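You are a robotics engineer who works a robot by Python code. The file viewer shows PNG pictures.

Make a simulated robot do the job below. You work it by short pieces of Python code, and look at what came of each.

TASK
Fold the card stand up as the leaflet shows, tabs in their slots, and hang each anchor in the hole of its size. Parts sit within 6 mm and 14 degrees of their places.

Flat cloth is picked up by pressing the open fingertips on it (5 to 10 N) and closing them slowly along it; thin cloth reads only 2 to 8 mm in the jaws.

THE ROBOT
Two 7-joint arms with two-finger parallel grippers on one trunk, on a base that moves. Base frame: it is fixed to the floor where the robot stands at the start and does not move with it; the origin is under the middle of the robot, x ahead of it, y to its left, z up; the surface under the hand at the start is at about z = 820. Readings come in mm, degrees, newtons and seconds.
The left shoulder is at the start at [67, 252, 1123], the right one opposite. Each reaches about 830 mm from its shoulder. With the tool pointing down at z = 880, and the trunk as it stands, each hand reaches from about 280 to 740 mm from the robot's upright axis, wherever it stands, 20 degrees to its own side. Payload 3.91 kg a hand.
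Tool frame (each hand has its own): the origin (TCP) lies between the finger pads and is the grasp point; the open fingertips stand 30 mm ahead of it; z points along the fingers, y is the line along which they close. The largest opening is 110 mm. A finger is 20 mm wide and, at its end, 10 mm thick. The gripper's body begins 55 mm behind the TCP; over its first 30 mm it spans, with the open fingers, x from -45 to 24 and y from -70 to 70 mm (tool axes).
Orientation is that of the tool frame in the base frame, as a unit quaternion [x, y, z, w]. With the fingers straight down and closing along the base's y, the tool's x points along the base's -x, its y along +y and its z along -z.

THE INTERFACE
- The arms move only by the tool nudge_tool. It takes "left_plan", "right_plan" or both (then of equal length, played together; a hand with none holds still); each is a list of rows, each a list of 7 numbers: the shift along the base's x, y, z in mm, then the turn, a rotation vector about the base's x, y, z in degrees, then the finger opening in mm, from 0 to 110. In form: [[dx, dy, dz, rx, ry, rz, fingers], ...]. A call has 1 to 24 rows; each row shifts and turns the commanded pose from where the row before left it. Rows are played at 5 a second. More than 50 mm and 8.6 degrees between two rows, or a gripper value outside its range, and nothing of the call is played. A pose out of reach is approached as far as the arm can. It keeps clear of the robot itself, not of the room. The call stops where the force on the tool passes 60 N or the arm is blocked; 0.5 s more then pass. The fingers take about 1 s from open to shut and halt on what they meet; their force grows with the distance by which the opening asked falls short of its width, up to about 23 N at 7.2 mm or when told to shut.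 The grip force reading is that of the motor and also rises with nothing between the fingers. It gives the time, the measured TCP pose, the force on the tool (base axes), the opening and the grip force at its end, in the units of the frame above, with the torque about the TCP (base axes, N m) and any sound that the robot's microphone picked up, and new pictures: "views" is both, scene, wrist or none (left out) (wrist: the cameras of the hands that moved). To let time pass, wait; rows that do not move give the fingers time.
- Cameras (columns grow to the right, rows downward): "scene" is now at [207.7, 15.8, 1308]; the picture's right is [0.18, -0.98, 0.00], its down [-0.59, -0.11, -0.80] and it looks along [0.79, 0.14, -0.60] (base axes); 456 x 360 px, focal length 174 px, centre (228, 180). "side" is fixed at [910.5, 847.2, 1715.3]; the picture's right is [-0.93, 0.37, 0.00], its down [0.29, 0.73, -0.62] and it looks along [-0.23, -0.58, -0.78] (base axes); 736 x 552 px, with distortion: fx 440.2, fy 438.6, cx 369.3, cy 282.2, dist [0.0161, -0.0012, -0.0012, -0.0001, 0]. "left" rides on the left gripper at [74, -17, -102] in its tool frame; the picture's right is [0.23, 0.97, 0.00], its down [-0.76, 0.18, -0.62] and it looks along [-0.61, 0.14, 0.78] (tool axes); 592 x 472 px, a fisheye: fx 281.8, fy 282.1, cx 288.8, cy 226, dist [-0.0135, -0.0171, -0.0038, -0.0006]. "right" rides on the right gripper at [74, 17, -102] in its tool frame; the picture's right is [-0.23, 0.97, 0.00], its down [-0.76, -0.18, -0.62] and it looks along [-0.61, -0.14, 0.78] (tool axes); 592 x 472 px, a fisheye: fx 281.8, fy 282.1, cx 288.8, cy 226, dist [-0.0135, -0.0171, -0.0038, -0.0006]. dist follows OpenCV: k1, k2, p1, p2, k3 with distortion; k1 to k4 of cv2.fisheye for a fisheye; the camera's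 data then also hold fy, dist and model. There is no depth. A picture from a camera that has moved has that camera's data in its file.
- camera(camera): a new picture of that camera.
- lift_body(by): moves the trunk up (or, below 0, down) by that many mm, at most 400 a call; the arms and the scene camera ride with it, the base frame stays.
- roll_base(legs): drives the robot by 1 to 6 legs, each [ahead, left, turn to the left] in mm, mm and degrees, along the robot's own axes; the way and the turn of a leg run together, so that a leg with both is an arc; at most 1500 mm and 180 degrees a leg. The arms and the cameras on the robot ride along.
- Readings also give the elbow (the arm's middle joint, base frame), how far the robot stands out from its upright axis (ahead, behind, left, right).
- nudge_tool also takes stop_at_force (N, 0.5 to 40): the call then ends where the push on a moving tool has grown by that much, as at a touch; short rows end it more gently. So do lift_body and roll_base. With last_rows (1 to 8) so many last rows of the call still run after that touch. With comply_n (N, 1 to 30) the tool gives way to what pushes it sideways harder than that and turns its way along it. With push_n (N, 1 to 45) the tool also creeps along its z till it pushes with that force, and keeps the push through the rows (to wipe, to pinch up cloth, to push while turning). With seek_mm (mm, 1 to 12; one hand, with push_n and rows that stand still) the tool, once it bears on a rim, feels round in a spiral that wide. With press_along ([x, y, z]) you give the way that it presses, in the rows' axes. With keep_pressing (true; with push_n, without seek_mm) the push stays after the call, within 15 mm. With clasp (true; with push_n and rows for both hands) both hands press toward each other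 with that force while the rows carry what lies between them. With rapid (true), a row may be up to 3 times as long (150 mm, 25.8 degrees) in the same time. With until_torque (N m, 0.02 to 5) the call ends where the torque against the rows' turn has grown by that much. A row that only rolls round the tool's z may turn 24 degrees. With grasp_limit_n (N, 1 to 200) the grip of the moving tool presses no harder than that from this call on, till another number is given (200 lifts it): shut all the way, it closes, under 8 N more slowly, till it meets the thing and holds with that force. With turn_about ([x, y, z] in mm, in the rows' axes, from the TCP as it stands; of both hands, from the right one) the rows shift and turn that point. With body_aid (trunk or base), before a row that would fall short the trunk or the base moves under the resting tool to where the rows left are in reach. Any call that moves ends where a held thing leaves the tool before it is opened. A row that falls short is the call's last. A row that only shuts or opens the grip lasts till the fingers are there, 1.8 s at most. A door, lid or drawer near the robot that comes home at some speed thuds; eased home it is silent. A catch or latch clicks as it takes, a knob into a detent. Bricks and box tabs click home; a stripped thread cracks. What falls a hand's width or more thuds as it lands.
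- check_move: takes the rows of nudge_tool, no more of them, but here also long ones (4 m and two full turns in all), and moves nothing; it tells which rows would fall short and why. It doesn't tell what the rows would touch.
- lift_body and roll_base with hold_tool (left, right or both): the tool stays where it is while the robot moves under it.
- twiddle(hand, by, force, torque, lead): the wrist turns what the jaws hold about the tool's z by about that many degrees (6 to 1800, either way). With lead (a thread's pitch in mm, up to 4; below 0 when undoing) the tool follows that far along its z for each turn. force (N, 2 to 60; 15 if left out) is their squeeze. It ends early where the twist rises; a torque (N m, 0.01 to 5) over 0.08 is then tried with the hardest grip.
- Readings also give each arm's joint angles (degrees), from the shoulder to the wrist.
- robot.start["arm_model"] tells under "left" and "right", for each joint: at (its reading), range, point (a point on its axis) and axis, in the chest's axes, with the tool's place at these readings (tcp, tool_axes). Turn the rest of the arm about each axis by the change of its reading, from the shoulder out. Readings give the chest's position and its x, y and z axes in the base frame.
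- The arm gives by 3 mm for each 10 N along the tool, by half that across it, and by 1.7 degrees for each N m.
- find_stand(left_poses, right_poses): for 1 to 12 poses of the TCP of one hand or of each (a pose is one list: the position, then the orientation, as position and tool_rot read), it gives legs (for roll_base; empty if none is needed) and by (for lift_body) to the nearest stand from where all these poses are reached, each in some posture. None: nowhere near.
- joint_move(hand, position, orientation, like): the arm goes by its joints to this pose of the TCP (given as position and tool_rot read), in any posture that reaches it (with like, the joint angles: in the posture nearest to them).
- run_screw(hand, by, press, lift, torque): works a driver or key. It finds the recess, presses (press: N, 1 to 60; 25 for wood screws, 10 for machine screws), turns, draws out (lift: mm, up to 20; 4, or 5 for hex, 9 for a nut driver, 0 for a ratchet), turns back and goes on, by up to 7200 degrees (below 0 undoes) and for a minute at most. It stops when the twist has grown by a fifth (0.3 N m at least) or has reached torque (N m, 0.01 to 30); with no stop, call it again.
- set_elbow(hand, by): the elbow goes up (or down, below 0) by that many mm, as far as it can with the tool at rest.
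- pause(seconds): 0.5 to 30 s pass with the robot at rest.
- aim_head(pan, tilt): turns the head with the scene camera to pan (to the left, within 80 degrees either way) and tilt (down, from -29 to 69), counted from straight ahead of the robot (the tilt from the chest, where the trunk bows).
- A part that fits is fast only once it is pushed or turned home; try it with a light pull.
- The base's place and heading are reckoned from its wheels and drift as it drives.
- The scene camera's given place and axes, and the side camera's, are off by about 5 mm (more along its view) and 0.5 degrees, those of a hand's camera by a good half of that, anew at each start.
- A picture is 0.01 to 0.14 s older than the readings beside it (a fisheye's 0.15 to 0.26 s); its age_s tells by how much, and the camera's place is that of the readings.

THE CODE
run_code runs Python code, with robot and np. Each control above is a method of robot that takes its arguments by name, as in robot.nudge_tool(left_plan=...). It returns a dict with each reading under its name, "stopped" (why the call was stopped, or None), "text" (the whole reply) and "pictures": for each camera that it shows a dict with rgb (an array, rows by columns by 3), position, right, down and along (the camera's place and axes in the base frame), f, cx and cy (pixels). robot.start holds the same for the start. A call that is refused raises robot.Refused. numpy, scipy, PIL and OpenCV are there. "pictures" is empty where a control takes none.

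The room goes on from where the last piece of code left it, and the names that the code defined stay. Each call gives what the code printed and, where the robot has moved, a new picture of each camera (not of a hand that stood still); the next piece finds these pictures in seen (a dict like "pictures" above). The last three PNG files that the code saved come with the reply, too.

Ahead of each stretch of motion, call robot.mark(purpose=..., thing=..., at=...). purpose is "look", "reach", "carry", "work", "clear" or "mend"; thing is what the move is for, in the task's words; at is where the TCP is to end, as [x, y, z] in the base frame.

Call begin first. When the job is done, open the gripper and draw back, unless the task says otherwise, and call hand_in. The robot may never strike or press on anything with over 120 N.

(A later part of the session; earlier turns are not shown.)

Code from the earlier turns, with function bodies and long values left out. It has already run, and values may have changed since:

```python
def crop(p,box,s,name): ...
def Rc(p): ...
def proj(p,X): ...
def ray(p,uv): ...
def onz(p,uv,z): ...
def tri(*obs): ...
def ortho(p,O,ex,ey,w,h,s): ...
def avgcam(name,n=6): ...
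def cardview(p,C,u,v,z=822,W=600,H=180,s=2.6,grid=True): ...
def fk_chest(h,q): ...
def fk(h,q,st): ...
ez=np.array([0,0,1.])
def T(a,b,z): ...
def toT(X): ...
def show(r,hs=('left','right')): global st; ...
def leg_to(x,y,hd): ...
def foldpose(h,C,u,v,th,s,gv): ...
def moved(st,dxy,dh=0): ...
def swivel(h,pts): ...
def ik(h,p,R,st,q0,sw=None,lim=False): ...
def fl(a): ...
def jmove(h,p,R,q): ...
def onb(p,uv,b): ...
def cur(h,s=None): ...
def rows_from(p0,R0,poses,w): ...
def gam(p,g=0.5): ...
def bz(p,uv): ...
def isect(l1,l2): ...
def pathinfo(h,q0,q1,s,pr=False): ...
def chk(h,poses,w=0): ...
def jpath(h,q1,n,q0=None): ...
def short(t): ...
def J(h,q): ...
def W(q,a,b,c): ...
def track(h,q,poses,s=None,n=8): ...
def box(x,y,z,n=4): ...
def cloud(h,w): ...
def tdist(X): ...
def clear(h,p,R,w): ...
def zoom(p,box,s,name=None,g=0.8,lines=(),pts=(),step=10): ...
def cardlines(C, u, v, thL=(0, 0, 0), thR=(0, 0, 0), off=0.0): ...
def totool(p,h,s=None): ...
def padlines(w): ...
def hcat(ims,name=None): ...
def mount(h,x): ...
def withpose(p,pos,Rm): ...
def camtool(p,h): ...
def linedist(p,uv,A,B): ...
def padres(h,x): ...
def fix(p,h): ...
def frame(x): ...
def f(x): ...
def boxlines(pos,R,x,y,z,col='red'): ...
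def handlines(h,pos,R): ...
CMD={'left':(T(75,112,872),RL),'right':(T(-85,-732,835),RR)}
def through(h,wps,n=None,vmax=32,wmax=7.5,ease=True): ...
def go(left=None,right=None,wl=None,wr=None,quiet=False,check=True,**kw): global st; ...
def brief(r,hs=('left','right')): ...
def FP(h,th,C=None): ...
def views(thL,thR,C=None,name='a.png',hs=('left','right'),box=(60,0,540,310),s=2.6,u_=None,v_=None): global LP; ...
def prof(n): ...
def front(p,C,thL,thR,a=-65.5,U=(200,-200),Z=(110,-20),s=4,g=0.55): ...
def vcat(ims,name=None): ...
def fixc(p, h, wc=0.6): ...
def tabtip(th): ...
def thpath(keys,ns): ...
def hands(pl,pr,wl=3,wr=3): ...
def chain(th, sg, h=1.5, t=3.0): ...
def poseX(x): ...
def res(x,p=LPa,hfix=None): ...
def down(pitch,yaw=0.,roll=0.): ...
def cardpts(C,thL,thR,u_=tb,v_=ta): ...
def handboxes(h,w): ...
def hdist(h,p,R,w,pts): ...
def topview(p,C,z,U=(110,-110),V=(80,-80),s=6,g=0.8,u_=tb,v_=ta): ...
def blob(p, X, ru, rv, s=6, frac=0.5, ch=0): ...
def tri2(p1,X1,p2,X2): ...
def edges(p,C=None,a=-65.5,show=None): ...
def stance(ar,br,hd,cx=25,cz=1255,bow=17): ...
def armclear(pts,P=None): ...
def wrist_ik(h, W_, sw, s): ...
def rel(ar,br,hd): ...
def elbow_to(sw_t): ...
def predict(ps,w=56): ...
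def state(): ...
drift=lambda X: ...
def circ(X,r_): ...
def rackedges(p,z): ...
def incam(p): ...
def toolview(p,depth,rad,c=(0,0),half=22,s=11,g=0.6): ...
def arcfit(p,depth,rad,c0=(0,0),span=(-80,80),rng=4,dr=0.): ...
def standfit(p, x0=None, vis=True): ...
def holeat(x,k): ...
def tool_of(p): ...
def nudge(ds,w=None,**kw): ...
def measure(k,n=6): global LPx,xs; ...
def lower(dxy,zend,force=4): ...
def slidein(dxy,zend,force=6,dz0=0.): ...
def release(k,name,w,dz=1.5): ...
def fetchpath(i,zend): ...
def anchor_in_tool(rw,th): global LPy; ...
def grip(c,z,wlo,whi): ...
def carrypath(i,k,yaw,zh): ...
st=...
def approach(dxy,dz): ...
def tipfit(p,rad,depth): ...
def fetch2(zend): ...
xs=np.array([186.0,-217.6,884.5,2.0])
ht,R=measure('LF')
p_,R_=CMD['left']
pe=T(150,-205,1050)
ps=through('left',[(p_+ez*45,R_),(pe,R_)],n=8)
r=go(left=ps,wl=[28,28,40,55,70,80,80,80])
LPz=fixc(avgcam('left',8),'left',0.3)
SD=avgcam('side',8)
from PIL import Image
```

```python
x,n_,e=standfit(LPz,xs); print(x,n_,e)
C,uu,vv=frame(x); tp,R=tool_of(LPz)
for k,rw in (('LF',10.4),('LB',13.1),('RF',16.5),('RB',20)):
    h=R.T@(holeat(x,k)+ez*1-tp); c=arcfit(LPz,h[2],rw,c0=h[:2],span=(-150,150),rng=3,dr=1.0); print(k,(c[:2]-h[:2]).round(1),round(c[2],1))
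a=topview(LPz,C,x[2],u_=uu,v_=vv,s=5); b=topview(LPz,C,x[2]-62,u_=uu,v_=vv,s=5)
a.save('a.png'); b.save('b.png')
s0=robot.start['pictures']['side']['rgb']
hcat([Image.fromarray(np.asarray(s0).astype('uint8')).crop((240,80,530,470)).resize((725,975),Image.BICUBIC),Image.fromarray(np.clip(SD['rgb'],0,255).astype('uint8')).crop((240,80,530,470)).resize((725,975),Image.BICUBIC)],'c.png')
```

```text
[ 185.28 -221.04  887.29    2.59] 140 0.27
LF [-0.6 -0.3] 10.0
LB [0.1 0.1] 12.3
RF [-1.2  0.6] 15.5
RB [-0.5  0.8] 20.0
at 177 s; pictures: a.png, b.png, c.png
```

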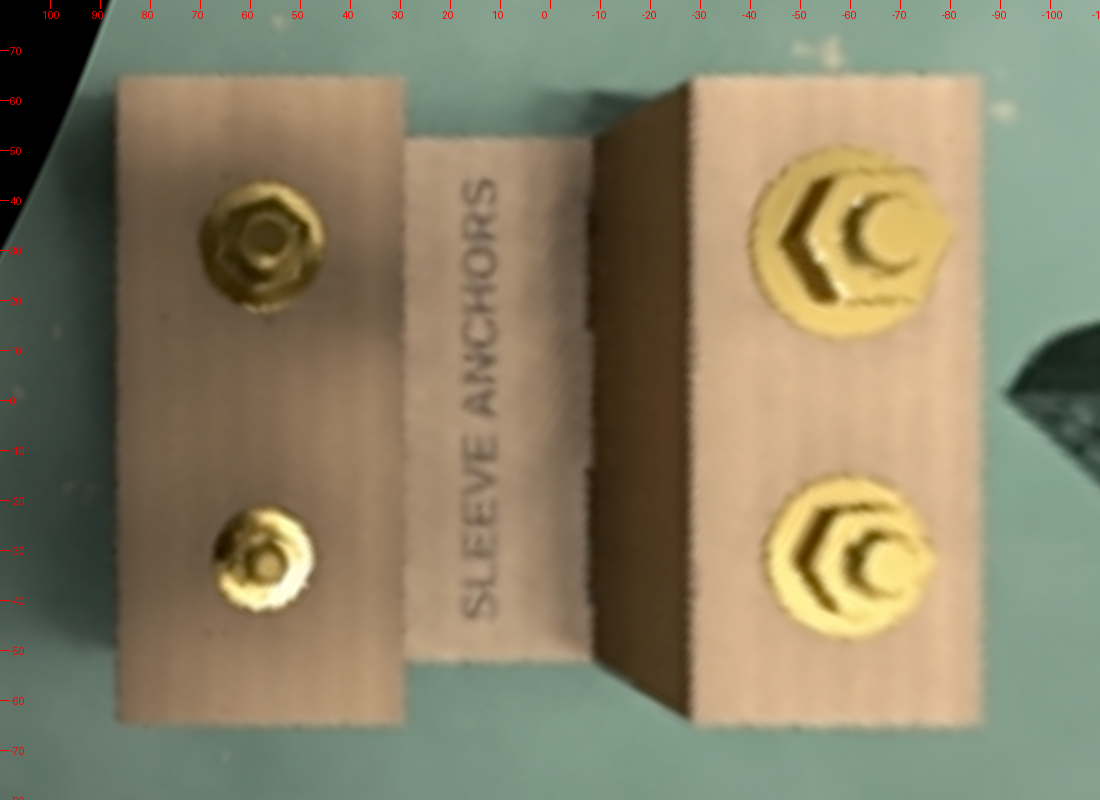

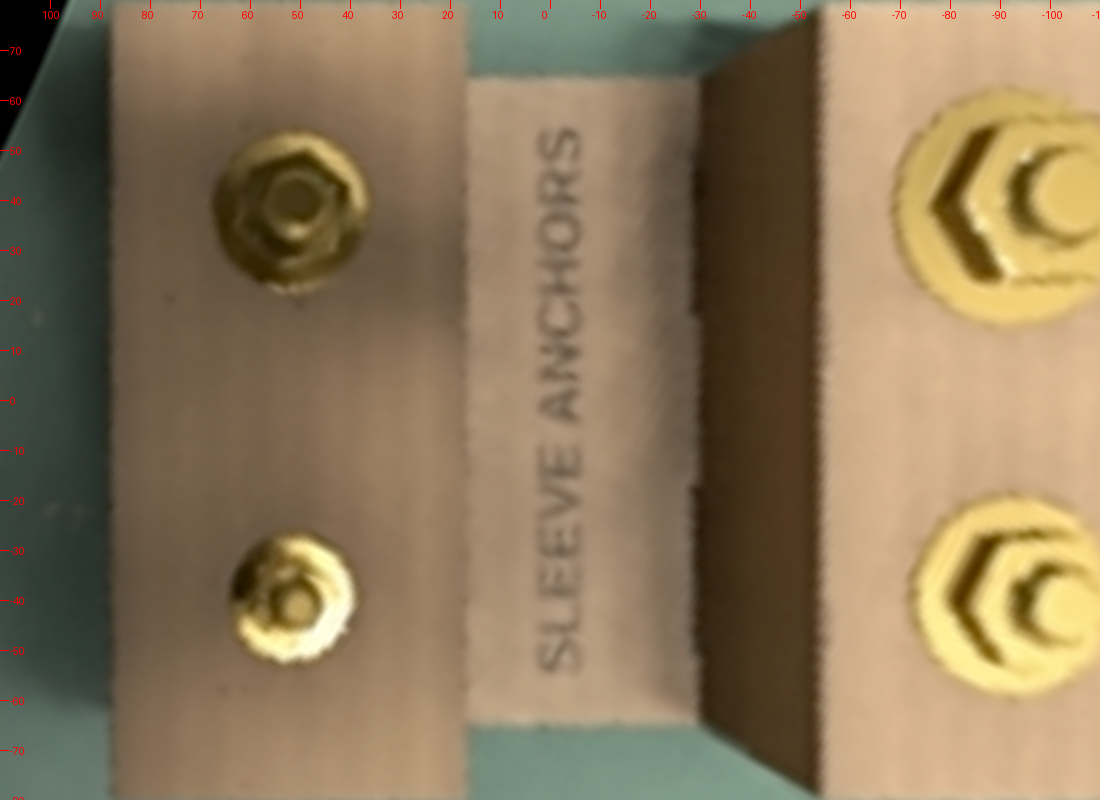

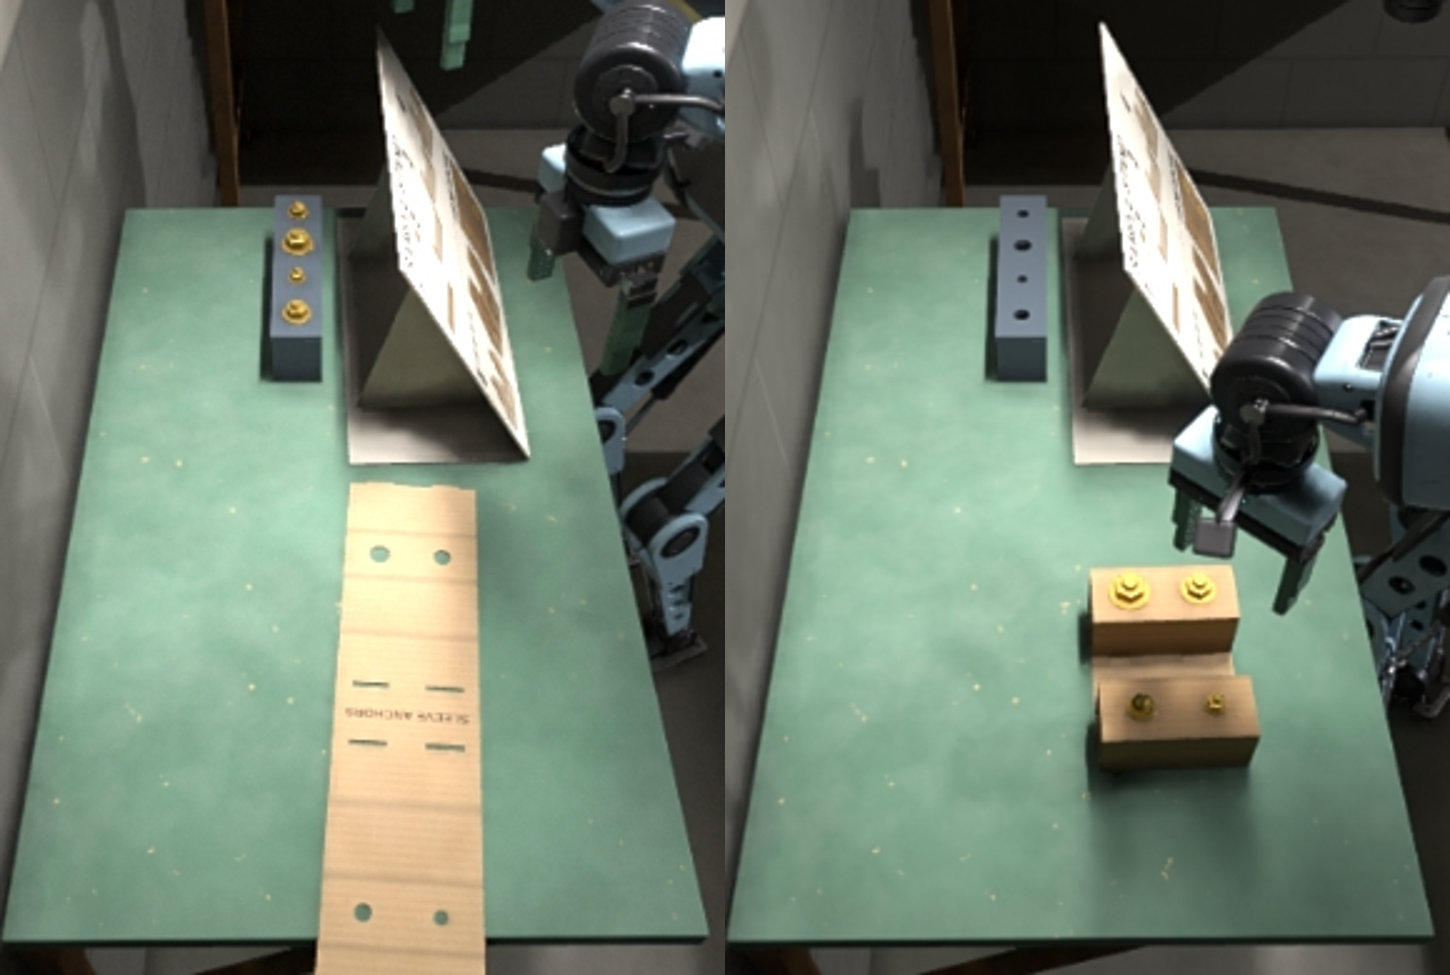

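Request:
hand_in()

```text
Handed in.
```

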